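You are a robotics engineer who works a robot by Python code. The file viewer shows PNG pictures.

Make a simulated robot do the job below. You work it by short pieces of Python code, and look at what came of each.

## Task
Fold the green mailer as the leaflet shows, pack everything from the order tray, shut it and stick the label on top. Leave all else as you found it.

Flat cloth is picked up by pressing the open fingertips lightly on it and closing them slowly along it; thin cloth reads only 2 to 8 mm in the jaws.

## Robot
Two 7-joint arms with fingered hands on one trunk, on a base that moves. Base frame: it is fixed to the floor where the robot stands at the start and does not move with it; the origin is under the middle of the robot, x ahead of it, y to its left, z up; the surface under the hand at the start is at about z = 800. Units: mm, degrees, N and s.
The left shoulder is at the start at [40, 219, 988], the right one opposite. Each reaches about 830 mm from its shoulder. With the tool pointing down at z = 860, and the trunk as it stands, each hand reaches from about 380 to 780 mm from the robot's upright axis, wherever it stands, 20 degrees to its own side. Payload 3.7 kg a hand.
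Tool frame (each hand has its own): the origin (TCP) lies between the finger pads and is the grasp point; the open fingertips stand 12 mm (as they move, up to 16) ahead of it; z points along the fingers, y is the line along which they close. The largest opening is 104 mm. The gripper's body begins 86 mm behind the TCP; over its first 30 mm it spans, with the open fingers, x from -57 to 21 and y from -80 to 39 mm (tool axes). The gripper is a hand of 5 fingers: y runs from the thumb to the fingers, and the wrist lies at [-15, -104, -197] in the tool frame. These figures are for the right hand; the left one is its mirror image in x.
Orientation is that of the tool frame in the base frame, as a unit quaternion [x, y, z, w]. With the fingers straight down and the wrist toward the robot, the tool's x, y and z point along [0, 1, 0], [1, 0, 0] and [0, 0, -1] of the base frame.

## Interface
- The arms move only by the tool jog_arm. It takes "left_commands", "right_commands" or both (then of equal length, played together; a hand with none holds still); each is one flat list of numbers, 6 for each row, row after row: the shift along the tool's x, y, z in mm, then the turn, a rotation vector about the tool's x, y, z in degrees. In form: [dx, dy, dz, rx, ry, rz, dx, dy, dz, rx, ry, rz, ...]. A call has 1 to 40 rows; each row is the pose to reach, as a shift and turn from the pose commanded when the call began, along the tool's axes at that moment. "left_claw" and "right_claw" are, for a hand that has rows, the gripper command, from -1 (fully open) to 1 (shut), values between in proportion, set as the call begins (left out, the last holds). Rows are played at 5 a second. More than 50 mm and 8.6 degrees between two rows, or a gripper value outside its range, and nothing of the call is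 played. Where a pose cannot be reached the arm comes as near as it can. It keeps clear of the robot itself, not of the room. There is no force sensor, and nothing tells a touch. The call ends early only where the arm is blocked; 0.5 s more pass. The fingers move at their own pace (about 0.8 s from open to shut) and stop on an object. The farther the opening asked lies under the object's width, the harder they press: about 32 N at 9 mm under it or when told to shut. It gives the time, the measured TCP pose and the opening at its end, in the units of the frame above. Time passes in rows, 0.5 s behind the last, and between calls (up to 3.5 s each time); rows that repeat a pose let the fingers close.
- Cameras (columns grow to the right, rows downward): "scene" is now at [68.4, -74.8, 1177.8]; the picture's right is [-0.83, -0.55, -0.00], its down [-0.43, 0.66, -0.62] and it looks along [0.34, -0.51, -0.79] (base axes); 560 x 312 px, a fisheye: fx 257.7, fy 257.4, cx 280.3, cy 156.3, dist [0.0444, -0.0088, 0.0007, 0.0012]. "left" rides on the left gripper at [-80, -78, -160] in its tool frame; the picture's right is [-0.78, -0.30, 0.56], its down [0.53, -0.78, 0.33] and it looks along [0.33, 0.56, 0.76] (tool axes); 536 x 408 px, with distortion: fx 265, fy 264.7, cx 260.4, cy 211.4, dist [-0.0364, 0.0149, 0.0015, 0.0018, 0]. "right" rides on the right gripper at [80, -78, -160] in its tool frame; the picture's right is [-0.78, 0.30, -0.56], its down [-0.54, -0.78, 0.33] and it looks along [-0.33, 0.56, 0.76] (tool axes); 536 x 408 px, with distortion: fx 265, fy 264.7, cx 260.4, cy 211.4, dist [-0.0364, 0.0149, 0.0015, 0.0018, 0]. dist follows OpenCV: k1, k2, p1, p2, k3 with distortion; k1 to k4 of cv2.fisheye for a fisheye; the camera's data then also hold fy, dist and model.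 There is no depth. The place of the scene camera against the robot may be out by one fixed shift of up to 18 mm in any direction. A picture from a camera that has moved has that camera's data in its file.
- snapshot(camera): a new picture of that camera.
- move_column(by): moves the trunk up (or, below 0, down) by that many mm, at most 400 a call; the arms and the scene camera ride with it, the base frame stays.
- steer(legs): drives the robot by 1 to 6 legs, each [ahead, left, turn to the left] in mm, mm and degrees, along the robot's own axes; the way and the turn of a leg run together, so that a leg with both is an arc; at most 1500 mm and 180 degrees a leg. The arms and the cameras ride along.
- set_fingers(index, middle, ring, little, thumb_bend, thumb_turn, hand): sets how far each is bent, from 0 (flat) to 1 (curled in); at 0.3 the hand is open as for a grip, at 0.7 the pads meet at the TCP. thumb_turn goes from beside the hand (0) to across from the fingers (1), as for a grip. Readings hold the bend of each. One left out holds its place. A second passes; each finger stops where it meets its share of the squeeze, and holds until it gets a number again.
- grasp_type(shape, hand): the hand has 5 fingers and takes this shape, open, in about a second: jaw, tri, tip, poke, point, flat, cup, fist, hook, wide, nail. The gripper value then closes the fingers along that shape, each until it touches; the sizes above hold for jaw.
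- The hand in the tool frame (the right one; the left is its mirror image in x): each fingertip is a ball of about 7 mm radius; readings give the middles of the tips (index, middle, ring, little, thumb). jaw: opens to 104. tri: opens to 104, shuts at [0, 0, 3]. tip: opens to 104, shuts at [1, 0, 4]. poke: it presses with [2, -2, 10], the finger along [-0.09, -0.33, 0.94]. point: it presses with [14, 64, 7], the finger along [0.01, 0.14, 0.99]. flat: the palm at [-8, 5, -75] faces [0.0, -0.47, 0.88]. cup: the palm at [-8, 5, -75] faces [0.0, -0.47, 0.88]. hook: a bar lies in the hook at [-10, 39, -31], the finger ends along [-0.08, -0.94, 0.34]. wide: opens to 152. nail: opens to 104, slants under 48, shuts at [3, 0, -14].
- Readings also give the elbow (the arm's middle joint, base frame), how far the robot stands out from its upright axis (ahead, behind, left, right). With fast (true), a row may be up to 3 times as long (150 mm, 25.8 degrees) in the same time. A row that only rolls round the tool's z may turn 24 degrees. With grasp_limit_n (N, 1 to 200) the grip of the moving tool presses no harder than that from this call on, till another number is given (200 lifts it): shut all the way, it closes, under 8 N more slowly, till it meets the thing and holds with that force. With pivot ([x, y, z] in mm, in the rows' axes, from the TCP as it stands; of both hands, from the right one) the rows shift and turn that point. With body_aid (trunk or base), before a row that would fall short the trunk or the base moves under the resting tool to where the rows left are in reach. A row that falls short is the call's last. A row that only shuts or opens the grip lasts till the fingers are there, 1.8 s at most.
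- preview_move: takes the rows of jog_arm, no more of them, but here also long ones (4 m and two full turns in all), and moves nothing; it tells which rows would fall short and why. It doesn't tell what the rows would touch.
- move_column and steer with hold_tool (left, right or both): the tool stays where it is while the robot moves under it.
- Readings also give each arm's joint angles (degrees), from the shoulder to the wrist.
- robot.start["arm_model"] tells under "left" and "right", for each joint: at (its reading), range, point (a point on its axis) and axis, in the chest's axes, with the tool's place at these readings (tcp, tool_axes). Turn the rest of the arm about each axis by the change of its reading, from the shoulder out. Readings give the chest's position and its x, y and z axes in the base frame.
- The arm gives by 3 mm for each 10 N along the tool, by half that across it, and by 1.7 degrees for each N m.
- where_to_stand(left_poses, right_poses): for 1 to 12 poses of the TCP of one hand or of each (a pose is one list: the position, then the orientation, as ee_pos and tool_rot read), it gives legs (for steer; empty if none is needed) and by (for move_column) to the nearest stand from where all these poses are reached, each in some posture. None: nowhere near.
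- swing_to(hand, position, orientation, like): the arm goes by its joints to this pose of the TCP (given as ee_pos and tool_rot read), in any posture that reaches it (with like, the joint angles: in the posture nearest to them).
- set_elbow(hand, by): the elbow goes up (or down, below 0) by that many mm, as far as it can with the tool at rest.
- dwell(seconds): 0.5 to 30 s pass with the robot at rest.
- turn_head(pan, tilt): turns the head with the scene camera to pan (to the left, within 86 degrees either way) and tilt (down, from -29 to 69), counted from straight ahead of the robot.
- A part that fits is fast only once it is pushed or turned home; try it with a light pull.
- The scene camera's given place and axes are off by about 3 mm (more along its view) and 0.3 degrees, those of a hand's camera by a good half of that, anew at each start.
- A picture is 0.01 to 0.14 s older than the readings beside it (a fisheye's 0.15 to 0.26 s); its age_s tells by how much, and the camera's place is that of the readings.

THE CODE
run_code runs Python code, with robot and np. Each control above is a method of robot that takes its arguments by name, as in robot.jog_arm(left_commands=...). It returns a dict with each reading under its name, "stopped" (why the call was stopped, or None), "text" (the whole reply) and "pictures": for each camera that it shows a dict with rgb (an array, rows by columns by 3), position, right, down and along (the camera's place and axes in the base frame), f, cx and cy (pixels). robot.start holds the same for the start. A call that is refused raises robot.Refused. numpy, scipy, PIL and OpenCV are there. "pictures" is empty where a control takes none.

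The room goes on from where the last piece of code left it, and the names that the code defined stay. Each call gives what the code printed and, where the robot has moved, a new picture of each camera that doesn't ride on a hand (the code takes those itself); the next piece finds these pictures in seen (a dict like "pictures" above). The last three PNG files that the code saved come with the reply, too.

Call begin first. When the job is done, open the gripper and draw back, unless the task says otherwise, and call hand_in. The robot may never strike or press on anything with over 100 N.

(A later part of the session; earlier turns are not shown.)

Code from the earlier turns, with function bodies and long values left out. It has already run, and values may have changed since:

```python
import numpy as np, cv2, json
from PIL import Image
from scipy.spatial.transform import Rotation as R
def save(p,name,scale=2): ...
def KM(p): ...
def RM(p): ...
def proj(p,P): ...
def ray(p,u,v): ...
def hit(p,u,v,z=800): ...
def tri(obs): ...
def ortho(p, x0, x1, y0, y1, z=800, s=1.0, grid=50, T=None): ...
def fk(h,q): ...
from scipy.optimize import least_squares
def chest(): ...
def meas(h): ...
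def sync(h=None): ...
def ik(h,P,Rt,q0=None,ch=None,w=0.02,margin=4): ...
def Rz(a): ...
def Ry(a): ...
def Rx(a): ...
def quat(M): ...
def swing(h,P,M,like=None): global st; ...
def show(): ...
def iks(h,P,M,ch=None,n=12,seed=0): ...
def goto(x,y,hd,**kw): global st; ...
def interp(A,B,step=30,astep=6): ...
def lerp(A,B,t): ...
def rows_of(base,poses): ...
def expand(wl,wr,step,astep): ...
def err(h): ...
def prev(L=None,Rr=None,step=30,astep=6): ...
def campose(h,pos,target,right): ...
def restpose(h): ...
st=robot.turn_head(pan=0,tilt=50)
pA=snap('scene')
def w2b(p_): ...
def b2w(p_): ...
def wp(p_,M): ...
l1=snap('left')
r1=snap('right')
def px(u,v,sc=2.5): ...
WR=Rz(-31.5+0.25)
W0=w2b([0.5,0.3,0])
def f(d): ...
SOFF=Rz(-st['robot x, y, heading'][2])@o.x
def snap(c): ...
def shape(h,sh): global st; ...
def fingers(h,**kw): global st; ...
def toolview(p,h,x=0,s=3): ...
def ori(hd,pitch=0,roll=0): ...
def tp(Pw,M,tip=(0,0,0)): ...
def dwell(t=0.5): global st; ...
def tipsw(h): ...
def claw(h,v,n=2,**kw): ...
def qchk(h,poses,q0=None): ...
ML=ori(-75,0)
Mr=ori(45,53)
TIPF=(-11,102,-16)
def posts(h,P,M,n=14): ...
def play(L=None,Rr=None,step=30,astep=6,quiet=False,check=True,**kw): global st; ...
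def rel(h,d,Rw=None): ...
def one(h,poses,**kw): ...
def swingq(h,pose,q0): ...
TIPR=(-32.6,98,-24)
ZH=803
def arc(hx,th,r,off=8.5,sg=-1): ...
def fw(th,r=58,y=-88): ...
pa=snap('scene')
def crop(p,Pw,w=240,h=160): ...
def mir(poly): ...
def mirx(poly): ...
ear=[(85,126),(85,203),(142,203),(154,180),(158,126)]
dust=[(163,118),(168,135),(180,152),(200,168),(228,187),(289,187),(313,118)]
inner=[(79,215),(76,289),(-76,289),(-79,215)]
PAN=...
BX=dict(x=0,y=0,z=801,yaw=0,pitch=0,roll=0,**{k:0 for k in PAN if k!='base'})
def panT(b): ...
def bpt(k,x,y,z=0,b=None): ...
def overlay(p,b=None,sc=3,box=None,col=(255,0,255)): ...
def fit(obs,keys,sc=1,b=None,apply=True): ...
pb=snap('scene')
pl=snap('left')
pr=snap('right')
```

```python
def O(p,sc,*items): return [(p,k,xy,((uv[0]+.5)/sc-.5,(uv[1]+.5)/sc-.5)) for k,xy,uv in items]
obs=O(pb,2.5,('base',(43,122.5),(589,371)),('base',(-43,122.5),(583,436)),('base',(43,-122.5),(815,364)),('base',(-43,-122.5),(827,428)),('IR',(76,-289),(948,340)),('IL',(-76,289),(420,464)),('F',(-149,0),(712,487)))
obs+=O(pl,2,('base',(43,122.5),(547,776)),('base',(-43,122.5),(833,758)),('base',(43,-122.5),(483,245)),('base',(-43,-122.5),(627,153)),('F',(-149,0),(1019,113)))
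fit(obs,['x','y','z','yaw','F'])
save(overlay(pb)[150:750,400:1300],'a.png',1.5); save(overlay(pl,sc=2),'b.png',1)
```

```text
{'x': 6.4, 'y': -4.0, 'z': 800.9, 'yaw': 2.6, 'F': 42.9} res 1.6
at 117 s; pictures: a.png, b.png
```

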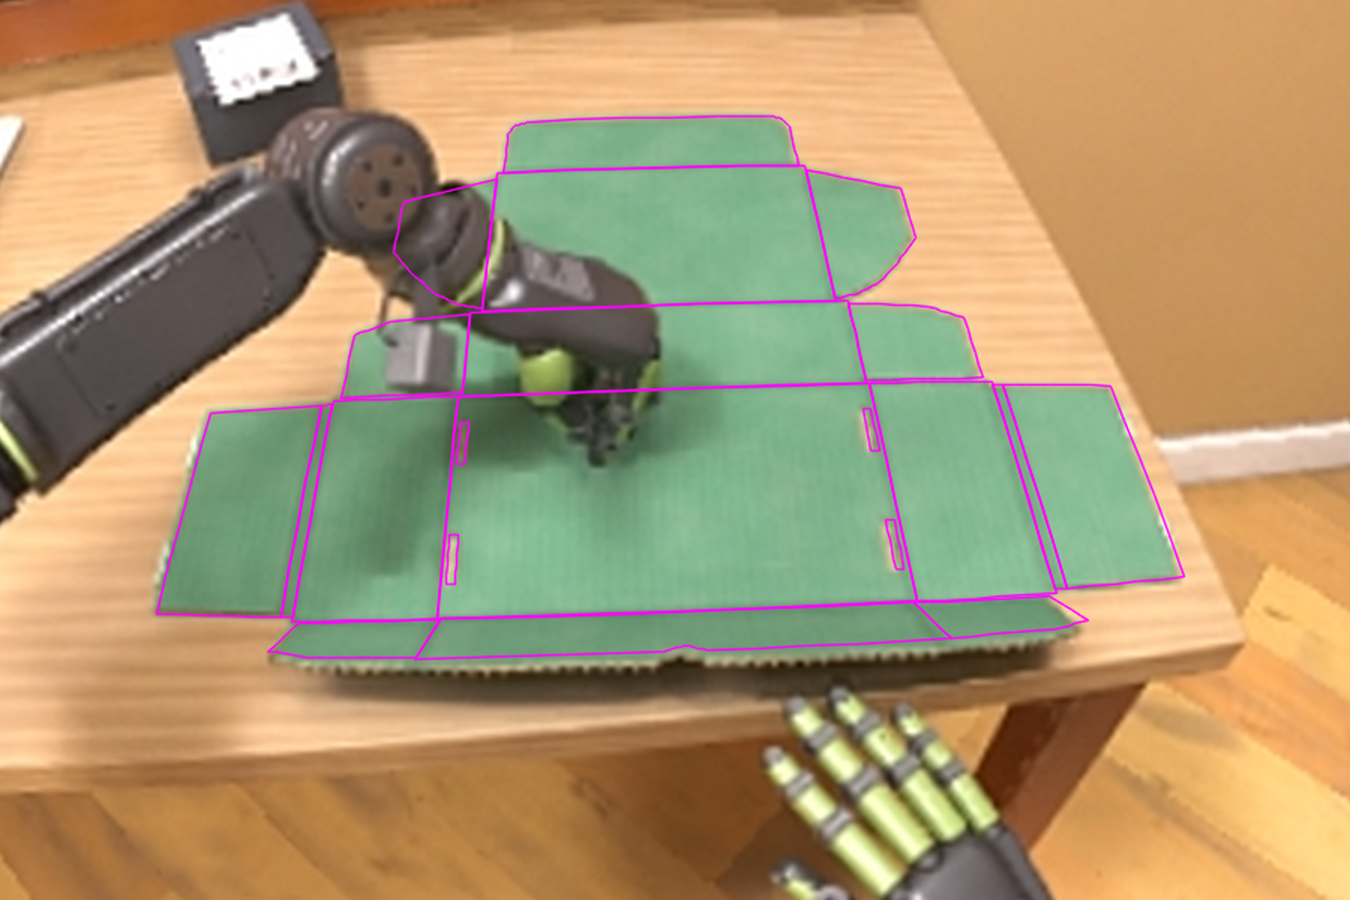

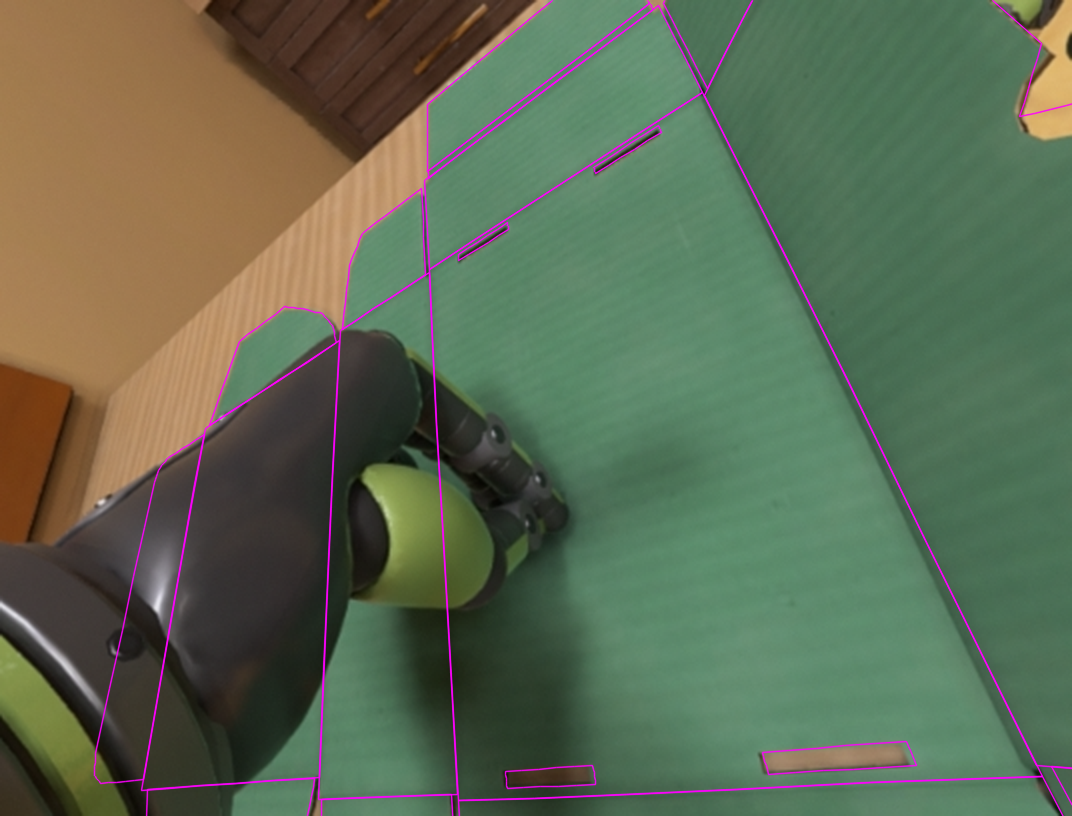

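```python
def bp(Pl,M,tip=(0,0,0)):
    # pose given in the blank's frame (z absolute)
    Y=Rz(BX['yaw']); return tp(Y@np.array(Pl,float)+[BX['x'],BX['y'],0],Y@M,tip)
def bl(Pw): return Rz(-BX['yaw'])@(np.array(Pw,float)-[BX['x'],BX['y'],0])
def tipsb(h): return np.array([bl(t) for t in tipsw(h)]).round(1)
one('left',[rel('left',[0,0,25])],quiet=True)
ML=ori(-90,0)
one('left',[bp([18,0,835],ML)],left_claw=-0.9); dwell(0.5)
one('left',[bp([18,0,809],ML)],step=10)
print(tipsb('left'))
def fw(th,r=60,y=-45):
    x,z=arc(-82,th,r); return bp([x,y,z],ori(35,53-25*min(max(th,0),130)/130),TIPR)
one('right',[fw(t) for t in range(25,131,5)],step=8)
print(tipsb('right'),err('left'))
pa=snap('scene'); pla=snap('left')
one('right',[fw(t) for t in range(125,49,-5)],step=8)
pb=snap('scene'); pl=snap('left')
BX['F']=90
save(np.hstack([crop(pa,[0,0,820]),crop(pb,[0,0,820])]),'a.png',3); save(overlay(pla,dict(BX,F=130),sc=2),'b.png',1); save(overlay(pl,sc=2),'c.png',1)
```

```text
left err ([-0.1, -1.1, 1.0], [0.4, 0.0, 0.0]) q [66, 16, -67, 67, 89, -69, -47]
left err ([0.6, 0.4, 5.0], [-0.7, 0.1, -0.1]) q [64, 16, -66, 65, 88, -66, -50]
[[ 12.7 -55.7 811.6]
 [ 28.4 -56.  811.6]
 [ 45.5 -56.9 815.1]
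 [ 60.6 -52.9 831.6]
 [ 18.3  57.9 811.3]]
right err ([-0.6, 0.8, 1.6], [-0.1, -0.6, 0.3]) q [-14, 15, -14, 127, 32, -47, -22]
[[ -79.   -10.4  852.8]
 [ -56.8  -21.1  852.7]
 [ -52.8  -45.9  856.7]
 [ -59.4  -76.7  857.7]
 [-133.8  -12.2  856.8]] ([0.9, -0.0, 5.1], [-0.9, 0.0, 0.0])
right err ([0.5, 1.3, 1.0], [0.1, 0.3, -0.2]) q [-27, 28, -24, 122, 44, -7, -32]
at 130 s; pictures: scene, a.png, b.png, c.png
```

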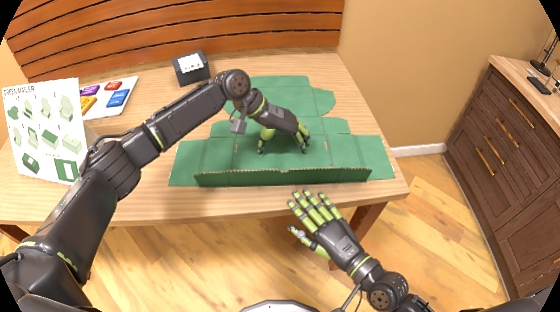

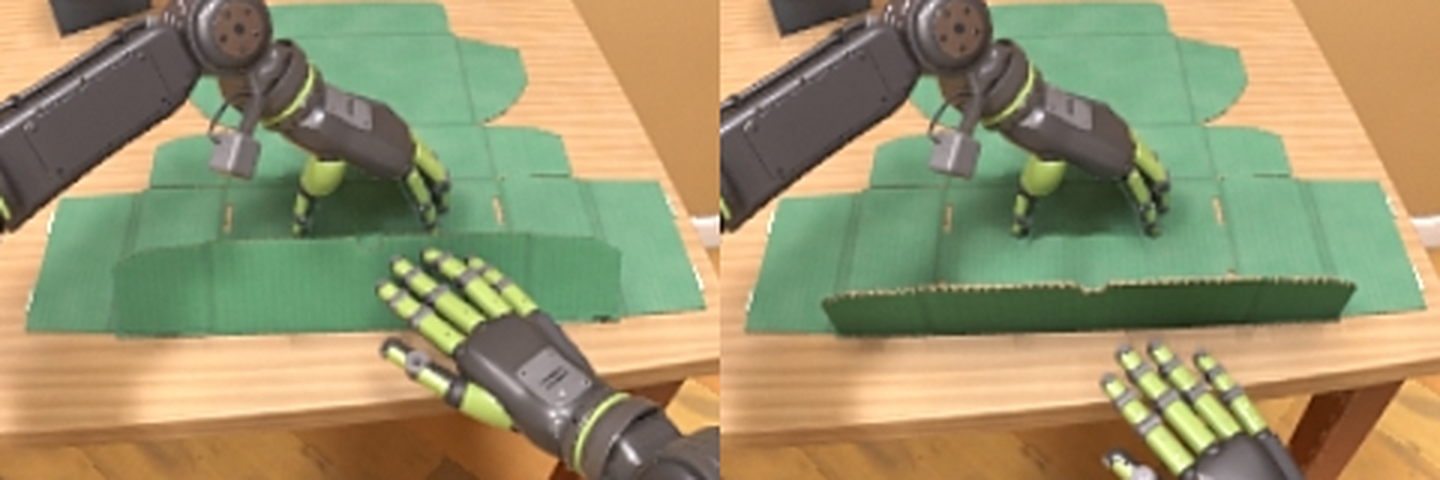

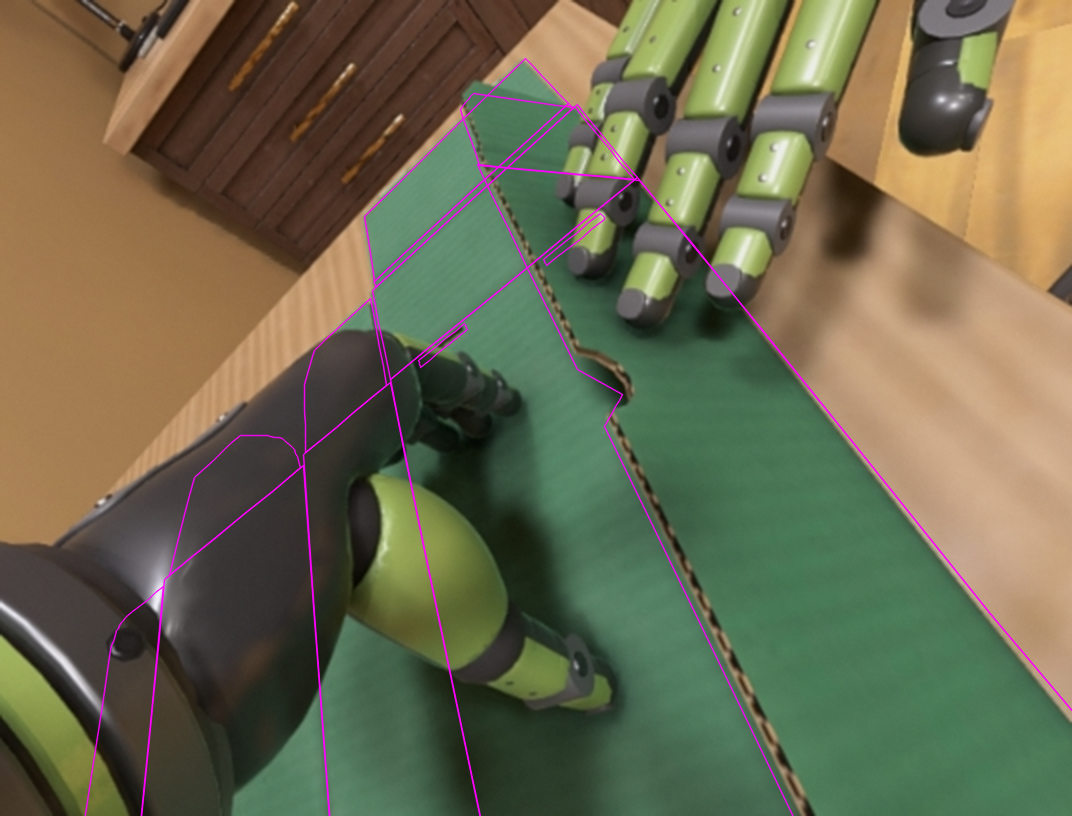

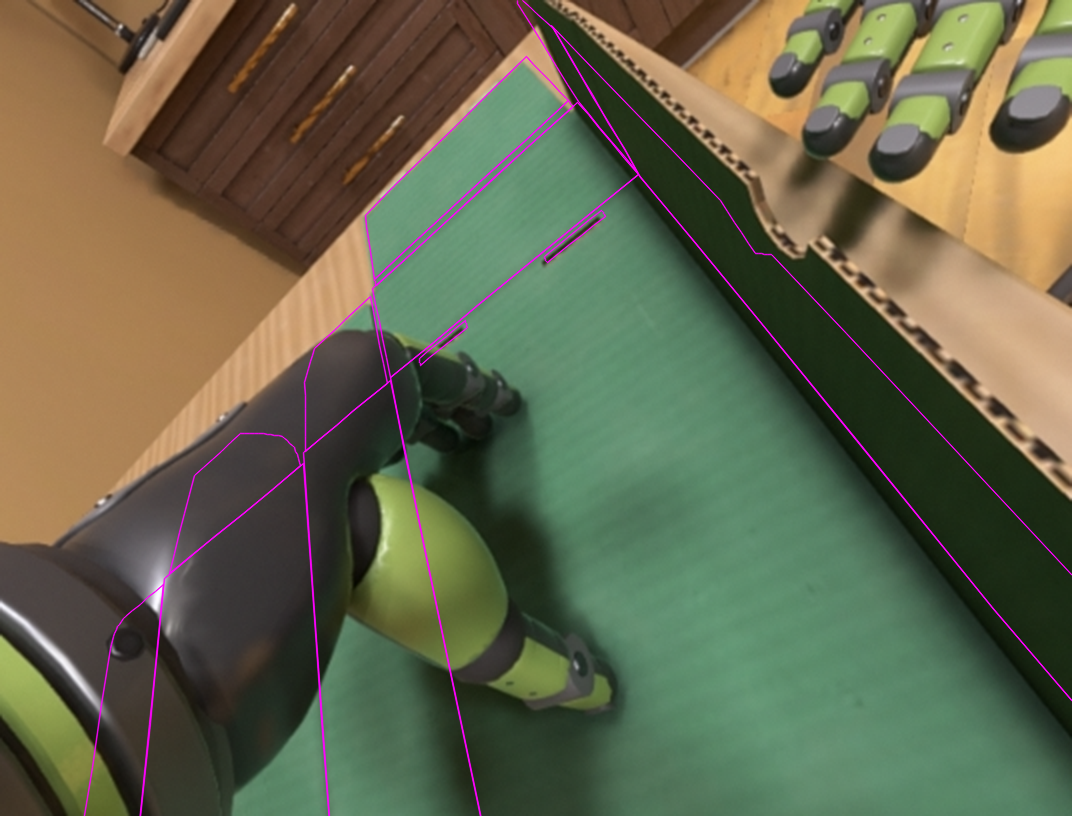

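```python
fit(O(pla,2,('F',(-149,0),(622,392))),['F'],apply=False); fit(O(pl,2,('F',(-149,0),(795,256))),['F'])
one('right',[fw(t) for t in range(55,146,5)],step=8)
pla=snap('left')
one('right',[fw(t) for t in range(140,59,-5)],step=8)
pb=snap('scene'); pl=snap('left')
save(overlay(pla,dict(BX,F=142),sc=2),'b.png',1); save(overlay(pl,dict(BX,F=90),sc=2),'c.png',1)
```

```text
{'F': 129.5} res 0.6
{'F': 84.5} res 10.2
right err ([-1.7, 0.1, 2.7], [-0.2, -0.9, -0.1]) q [-12, 14, -14, 124, 33, -46, -23]
right err ([-1.7, 0.6, 1.8], [-0.1, 0.1, -0.0]) q [-28, 25, -20, 125, 44, -14, -34]
at 138 s; pictures: scene, b.png, c.png
```

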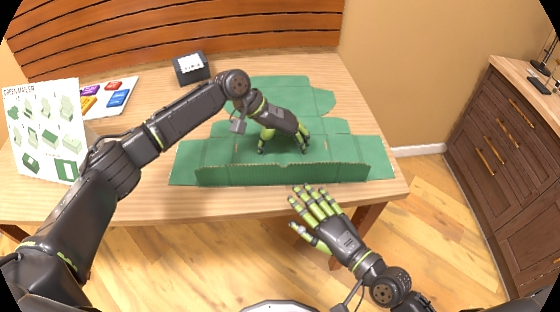

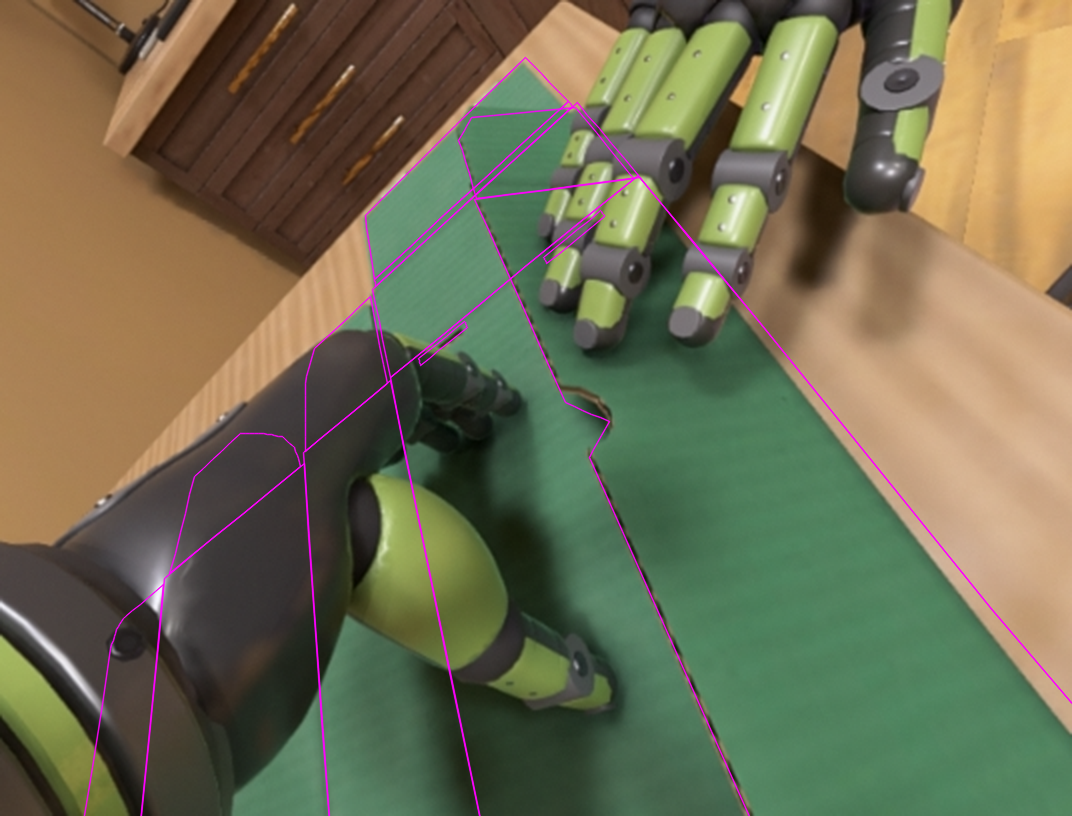

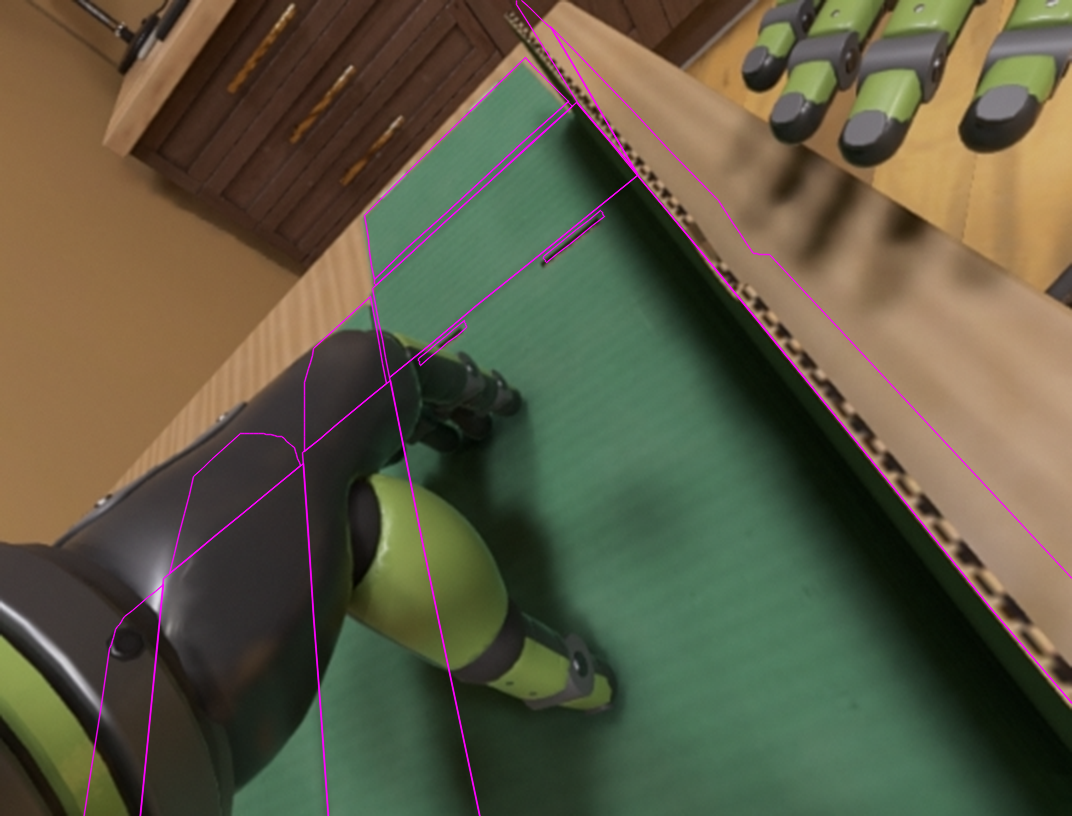

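```python
BX['F']=97
one('left',[rel('left',[10,0,120])],quiet=True)
one('right',[tp([-200,-200,930],ori(45,45),TIPR),tp([-150,-480,980],ori(45,45),TIPR)])
# base front and table leg
for nm,a,b in[('baseFrontL',(805,880),(272,785)),('baseFrontR',(1035,775),(520,872))]:
    X,e=tri([(l1,*px(*a)),(r1,*px(*b))]); print(nm,b2w(X).round(),np.round(e,1))
pA2=dict(pA); pA2['position']=pA['position']+Rz(-31.2)@SOFF
print('leg foot',b2w(hit(pA2,*px(830,678),0)).round(),'corner',b2w(hit(pA2,*px(1024,484),800)).round(),b2w(hit(pA2,*px(846,134),800)).round(),b2w(hit(pA2,*px(300,548),800)).round())
print('cabinet',b2w(hit(pA2,*px(1110,385),0)).round(),b2w(hit(pA2,*px(1275,740),0)).round(),b2w(hit(pA2,*px(1225,140),900)).round())
print('robot',b2w([*st['robot x, y, heading'][:2],0]).round(),st['stands out'])
def wgoto(x,y,hd,**kw):
    P=w2b([x,y,0]); goto(P[0],P[1],hd-31.25,**kw); print('W',b2w([*st['robot x, y, heading'][:2],0]).round(),round(st['robot x, y, heading'][2]+31.25,1))
```

```text
right err ([1.1, 0.3, -0.2], [0.4, 0.1, -0.1]) q [-41, 114, -48, 83, 61, 96, 22]
baseFrontL [-324.  157.  314.] [4.6 4.6]
baseFrontR [-325. -166.  276.] [3. 3.]
leg foot [ -77. -261.    0.] corner [-104. -321.  800.] [ 593. -245.  800.] [-184.  389.  800.]
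cabinet [  713. -1240.     0.] [ -394. -1365.     0.] [  578. -1024.   900.]
robot [-514.    0.    0.] [611.0, 361.0, 366.0, 718.0]
at 144 s; pictures: scene
```

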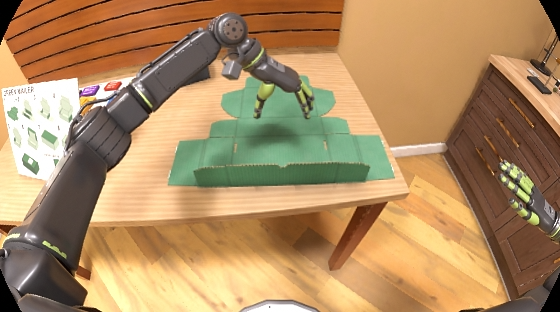

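```python
wgoto(-410,-170,0)
st=robot.move_column(by=-50); sync()
show()
BT=dict(BX,x=40,y=-150,yaw=-55)
def bpb(b,Pl,M,tip=(0,0,0)):
    Y=Rz(b['yaw']); return tp(Y@np.array(Pl,float)+[b['x'],b['y'],0],Y@M,tip)
TIPI=(11.5,93.5,-20.7)
qchk('left',[bp([10,0,812],ori(-45)),bpb(BT,[10,0,812],ori(-45)),bpb(BT,[-35,238,812],ori(-60)),bpb(BT,[-35,238,812],ori(-90))],[64,16,-66,65,88,-66,-50])
def bw(th,r=125,y=-30,b=None,hd=140):
    x,z=arc(82,th,r,sg=1); return bpb(b or BX,[x,y,z],ori(hd,53-35*min(max(th,0),140)/140),TIPI)
qchk('right',[bw(t,b=BT) for t in(-5,30,60,90,120,145)],[-9,60,-50,110,29,35,-2])
posts('right',*bw(60,b=BT))
```

```text
base [-166.4, -267.2, -31.1] None
W [-409. -169.    0.] 0.1
left [300.0, -558.0, 879.4] [0.968, -0.25, 0.001, -0.001] w 94.0 q [75.2, 15.8, -63.8, 67.0, 92.5, -76.2, -42.7] elb [277.3, -198.9, 1015.4]
right [-164.4, -849.5, 842.5] [0.572, 0.726, 0.301, 0.235] w 0.0 q [-40.8, 114.4, -48.4, 82.6, 61.2, 95.9, 21.5] elb [-322.3, -773.8, 1167.1]
t 147.2 base [-166.4, -267.2, -31.1] chest [-165.1, -271.3, 1085.2] stopped None
left [ 16.  -4. 812.] [ 44.  56. -50. 123.  60. -66.  14.] 0.0
left [  46. -158.  812.] [ 57.  22. -55.  89.  84. -82. -46.] 0.0
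left [215.  15. 812.] [  81.    8.  -54.    8.   87.  -97. -115.] 21.7
left [215.  15. 812.] [  83.    4.  -61.    8.   84. -104. -140.] 43.1
right [ 141. -376.  697.] [ 53.  22. -62.   8. -24.  95.  56.] 23.4
right [ 134. -378.  777.] [ 55.  37. -64.  38. -26.  84.  71.] 0.0
right [ 109. -353.  833.] [ 58.  50. -66.  69. -31.  67.  86.] 0.0
right [  73. -312.  863.] [ 63.  56. -71.  89. -40.  55. 102.] 0.0
right [  35. -268.  860.] [ 69.  56. -78. 103. -53.  46. 119.] 0.0
right [  11. -238.  833.] [ 71.  53. -84. 108. -65.  40. 131.] 0.0
right 49 [ 63.  51. -75.  69. -24.  66.  83.] elbow [-172. -623.  992.]
right 49 [ 60.  51. -71.  69. -27.  66.  84.] elbow [-174. -622.  985.]
right 34 [ 40.  38. -27.  69. -61.  81. 100.] elbow [-186. -577.  903.]
right 30 [ 38.  34. -19.  69. -68.  85. 102.] elbow [-185. -560.  888.]
right 25 [ 37.  30. -11.  69. -74.  90. 103.] elbow [-183. -542.  875.]
right 23 [ 36.  28.  -8.  69. 103. -92. -76.] elbow [-182. -533.  871.]
at 147 s; pictures: scene
```

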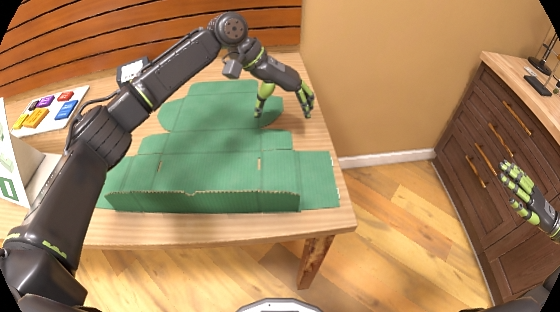

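```python
BT=dict(BX,x=50,y=-160,yaw=-45)
one('left',[rel('left',[-30,0,60])],quiet=True)
one('left',[bp([12,-30,930],ori(-50))])
one('left',[bp([12,-30,835],ori(-50))])
one('left',[bp([12,-30,811.5],ori(-50))],step=10)
print(tipsb('left'))
path=[]
for t in np.linspace(0,1,16)[1:]:
    b={k:BX[k]+(BT[k]-BX[k])*t for k in('x','y','yaw')}; path.append(bpb(b,[12,-30,811.5],ori(-50)))
one('left',path,step=12,astep=3.5)
BX.update(x=50,y=-160,yaw=-45)
st=robot.turn_head(pan=0,tilt=50)
def look(cams=('scene',),b=None,box=None):
    global PS,PLc,PRc
    for c_,nm in zip(cams,'abc'):
        p=snap(c_)
        if c_=='scene':
            PS=p; im=overlay(p,b,sc=4); u,v=proj(p,w2b([BX['x'],BX['y'],880]))[0]
            global SO; SO=(int(np.clip(u*4-700,0,2240-1400)),int(np.clip(v*4-500,0,1248-1000))); save(im[SO[1]:SO[1]+1000,SO[0]:SO[0]+1400],nm+'.png',1)
        else:
            if c_=='left': PLc=p
            else: PRc=p
            save(overlay(p,b,sc=2),nm+'.png',1)
def OS(*items): return O(PS,4,*[(k,xy,(uv[0]+SO[0],uv[1]+SO[1])) for k,xy,uv in items])
def OL(*items): return O(PLc,2,*items)
def OR(*items): return O(PRc,2,*items)
look(('scene','left'))
```

```text
left err ([0.1, -0.4, -2.5], [-0.1, -0.2, 0.1]) q [72, 54, -59, 122, 78, -74, 18]
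left err ([-0.1, -0.7, -1.2], [0.0, -0.1, 0.1]) q [60, 55, -64, 122, 66, -63, 16]
left err ([-1.0, -0.6, 2.6], [-0.6, -0.5, 0.1]) q [57, 56, -66, 121, 63, -59, 16]
[[ 43.4 -77.6 811.8]
 [ 56.6 -66.6 810.9]
 [ 69.3 -57.4 815.3]
 [ 78.3 -44.6 831.9]
 [-25.5  12.8 811.3]]
left err ([-0.3, 0.3, 1.1], [-0.3, 0.1, 0.4]) q [66, 24, -70, 92, 89, -68, -35]
at 158 s; pictures: scene, a.png, b.png
```

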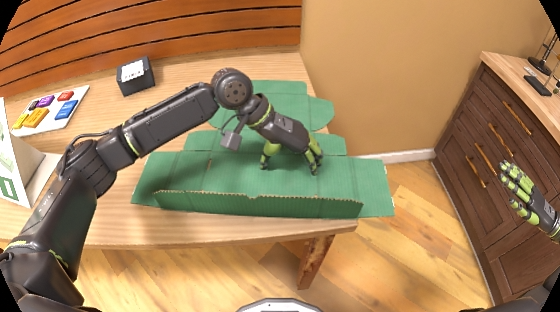

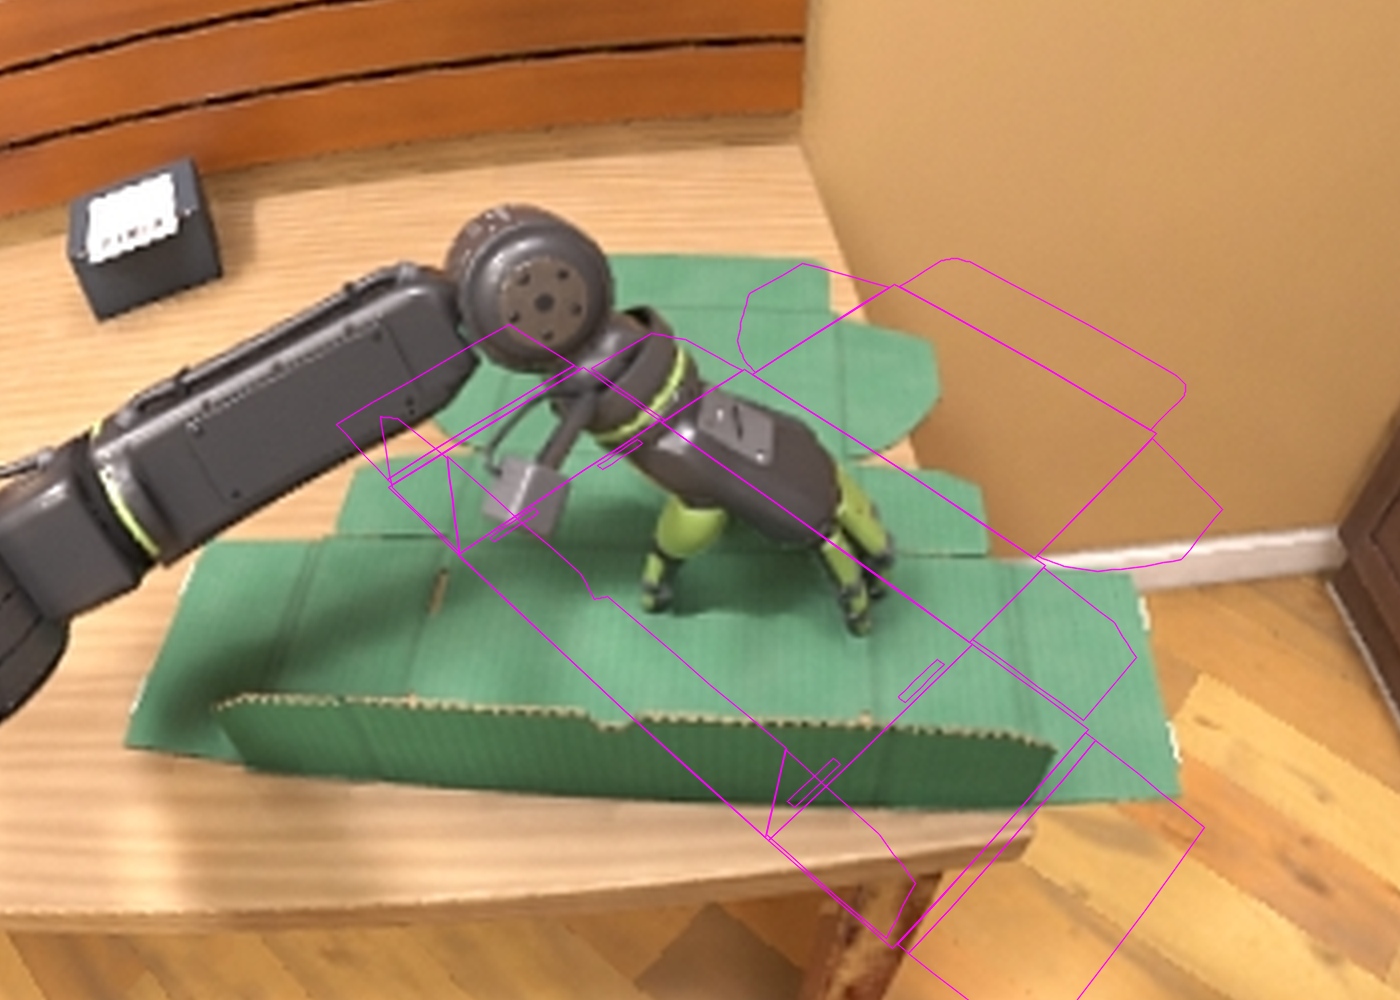

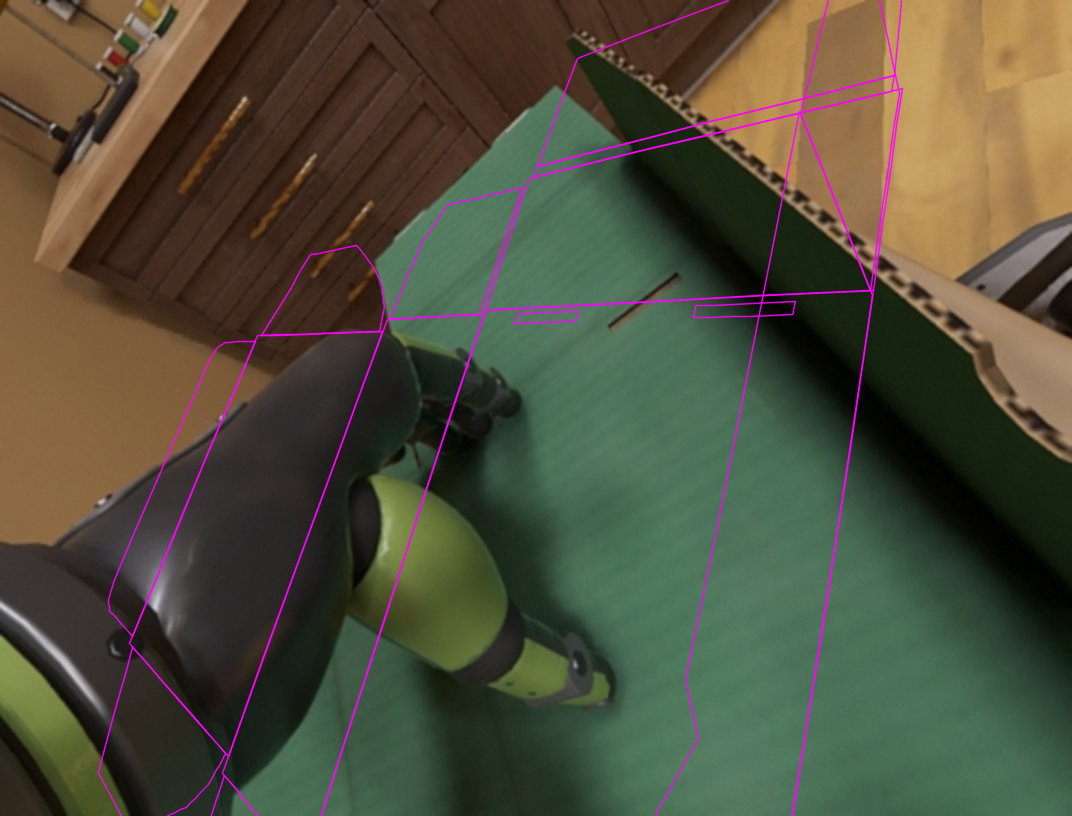

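```python
BX.update(yaw=-3)
fit(OS(('base',(43,122.5),(440,590)),('IL',(-76,289),(126,745)),('IR',(-76,-289),(1180,797)),('IR',(76,-289),(1130,574)),('DR',(289,-187),(934,344)))+OL(('base',(-43,-122.5),(645,301)),('IR',(-76,-289),(556,87))),['x','y','yaw'])
print(tipsb('left'),st['left_fingertips'],st['chest position'])
look(('scene',))
```

```text
{'x': 4.9, 'y': -125.9, 'yaw': -2.4} res 1.3
[[  26.4 -118.   809.6]
 [  44.  -119.4  809. ]
 [  59.5 -121.   813.4]
 [  74.9 -117.7  829.9]
 [  36.9   -7.1  810.2]] [[-6.1, 55.8, 3.4], [11.6, 56.4, 4.0], [27.2, 57.5, -0.3], [42.4, 53.7, -16.8], [0.1, -55.5, 2.2]] [-165.7, -270.9, 1083.3]
at 158 s; pictures: a.png
```

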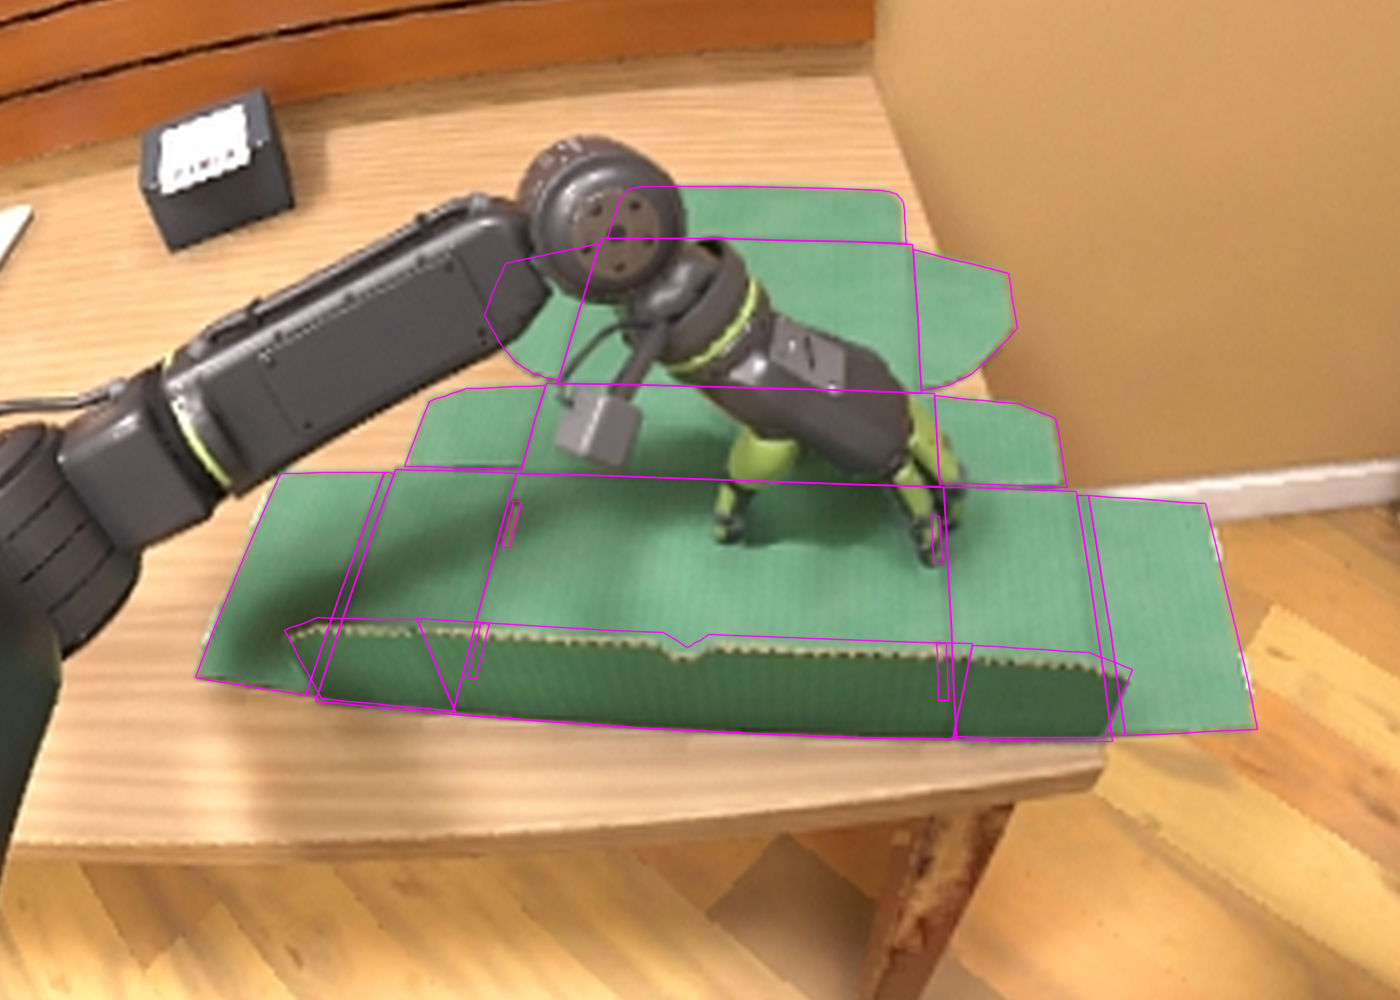

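```python
one('left',[rel('left',[0,0,110])],quiet=True)
BT=dict(BX,x=50,y=-160,yaw=-45)
G=[-80,-55,850]
qchk('left',[bp([G[0],G[1],920],ori(0)),bp(G,ori(0)),bpb(BT,G,ori(0))])
wgoto(-470,-170,0)
qchk('left',[bp([G[0],G[1],920],ori(0)),bp(G,ori(0)),bpb(BT,G,ori(0))])
one('left',[bp([G[0],G[1],925],ori(0))],left_claw=0)
look(('scene','left'))
```

```text
left [ -77. -178.  920.] [  89.   14.  -82.  133.   59. -111.  108.] 0.0
left [ -77. -178.  850.] [  82.   14.  -93.  133.   47. -106.  111.] 0.0
left [ -45. -142.  850.] [ 85.  39. -94. 132.  53. -64.  56.] 0.0
base [-217.7, -239.1, -30.8] None
W [-467. -172.    0.] 0.4
left [ -77. -178.  920.] [  80.   16.  -74.  124.   50. -111.   90.] 0.0
left [ -77. -178.  850.] [  73.   18.  -83.  123.   40. -105.   92.] 0.0
left [ -45. -142.  850.] [ 72.  37. -78. 120.  57. -68.  38.] 0.0
left err ([0.5, 0.4, -1.5], [0.0, 0.2, 0.2]) q [85, 18, -80, 124, 54, -106, 95]
at 164 s; pictures: scene, a.png, b.png
```

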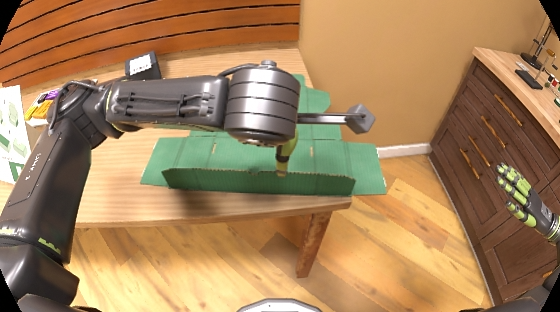

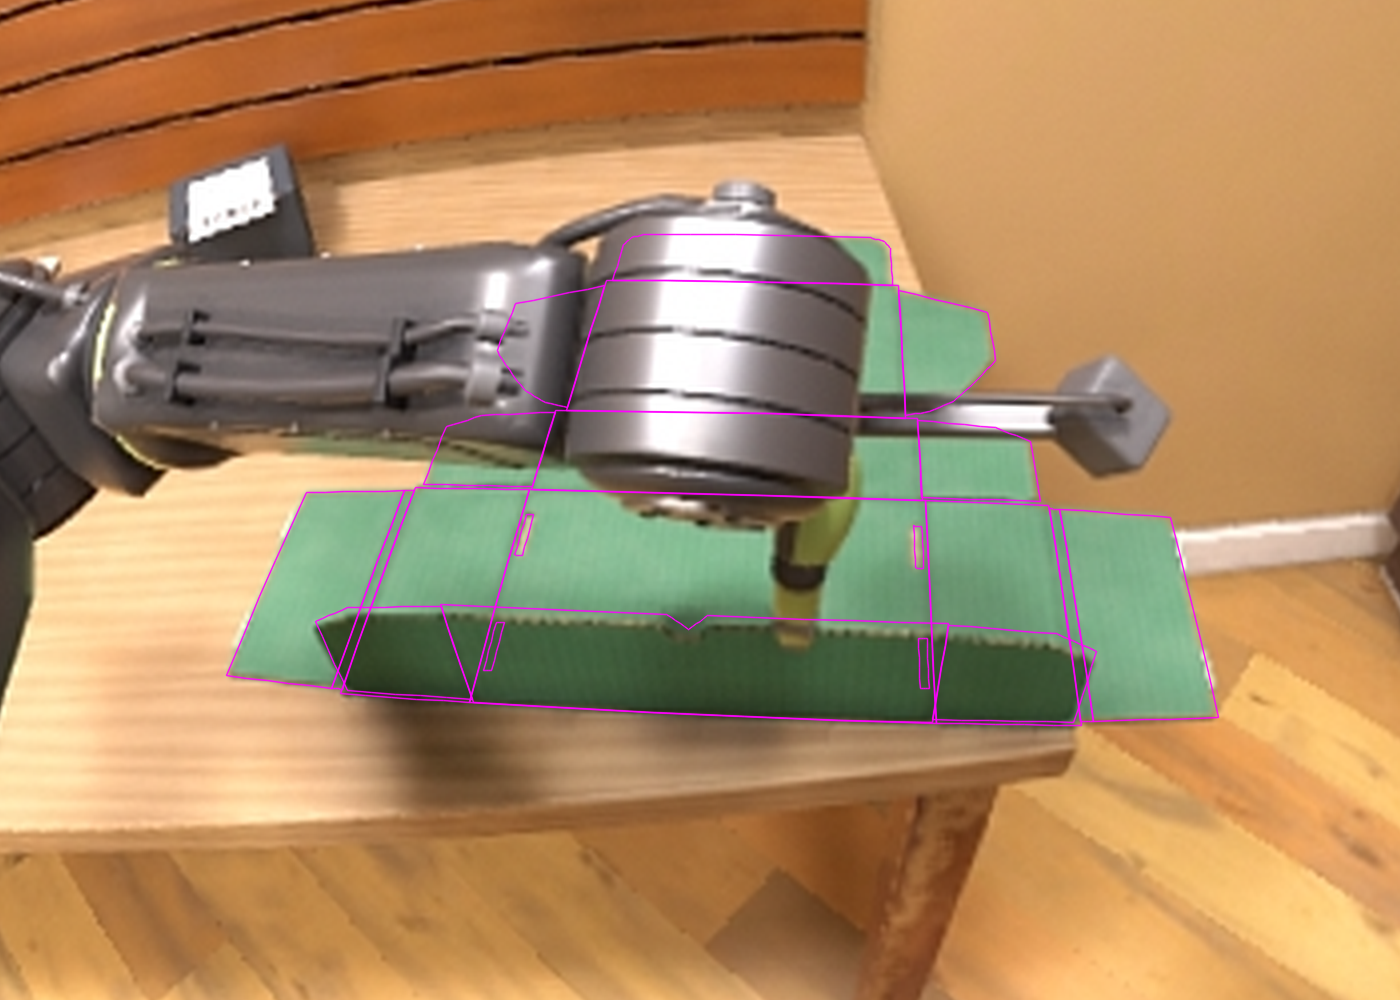

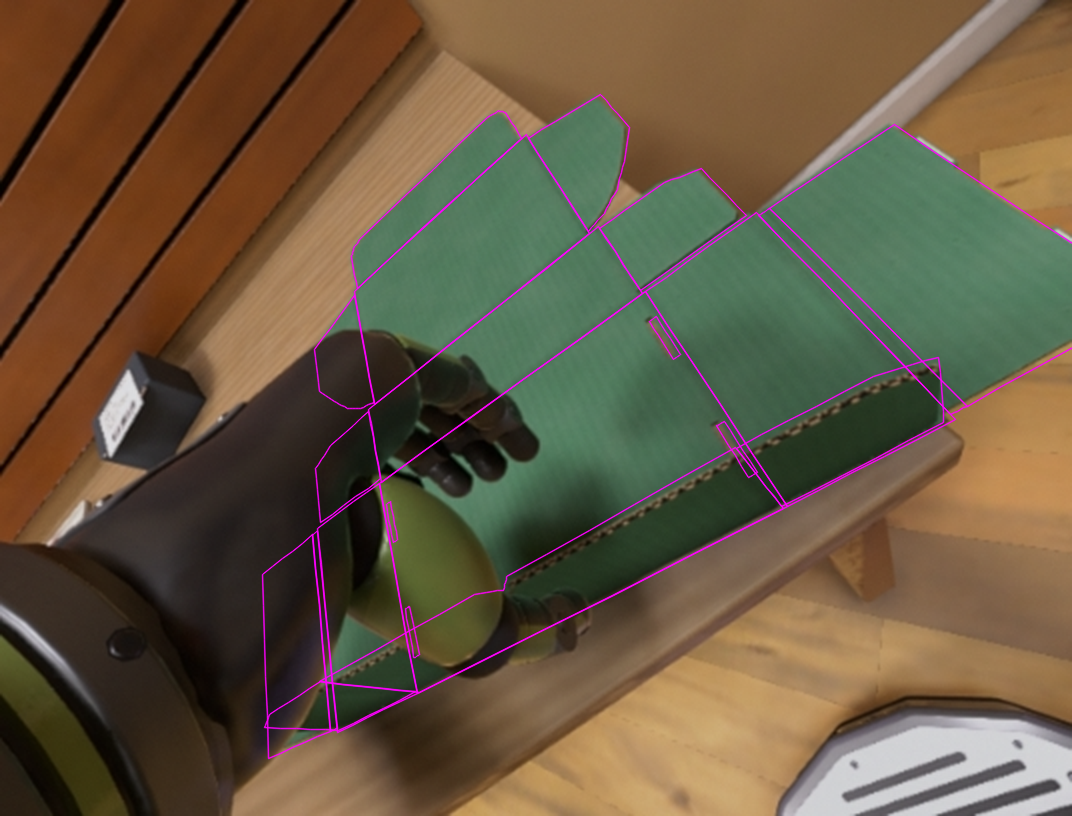

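```python
BX['F']=93.5
G=[-79,-55,852]
one('left',[bp(G,ori(0))],step=15)
claw('left',1,n=5,grasp_limit_n=20); print(st['left_width'],st['left_fingertips'])
path=[]
for t in np.linspace(0,1,14)[1:]:
    b={k:BX[k]+(BT[k]-BX[k])*t for k in('x','y','yaw')}; path.append(bpb(b,[G[0],G[1],853],ori(0)))
one('left',path,step=12,astep=3.5)
claw('left',0,n=3)
BX.update(x=50,y=-160,yaw=-45)
one('left',[rel('left',[0,0,80]),bp([0,0,940],ori(-50))])
look(('scene','left'))
```

```text
left err ([0.8, 0.1, -0.2], [0.0, 0.2, -0.1]) q [81, 19, -92, 124, 44, -98, 99]
0.0 [[-4.9, 5.4, 3.2], [10.3, 5.4, 3.4], [27.6, 3.7, -0.4], [42.7, 3.2, -12.3], [-1.3, -6.8, 3.1]]
left err ([0.3, 0.3, 0.2], [0.1, -0.2, 0.0]) q [85, 38, -93, 120, 58, -58, 45]
left err ([-0.1, 0.6, -0.6], [-0.1, 0.0, -0.2]) q [87, 22, -77, 73, 110, -74, -47]
at 176 s; pictures: scene, a.png, b.png
```

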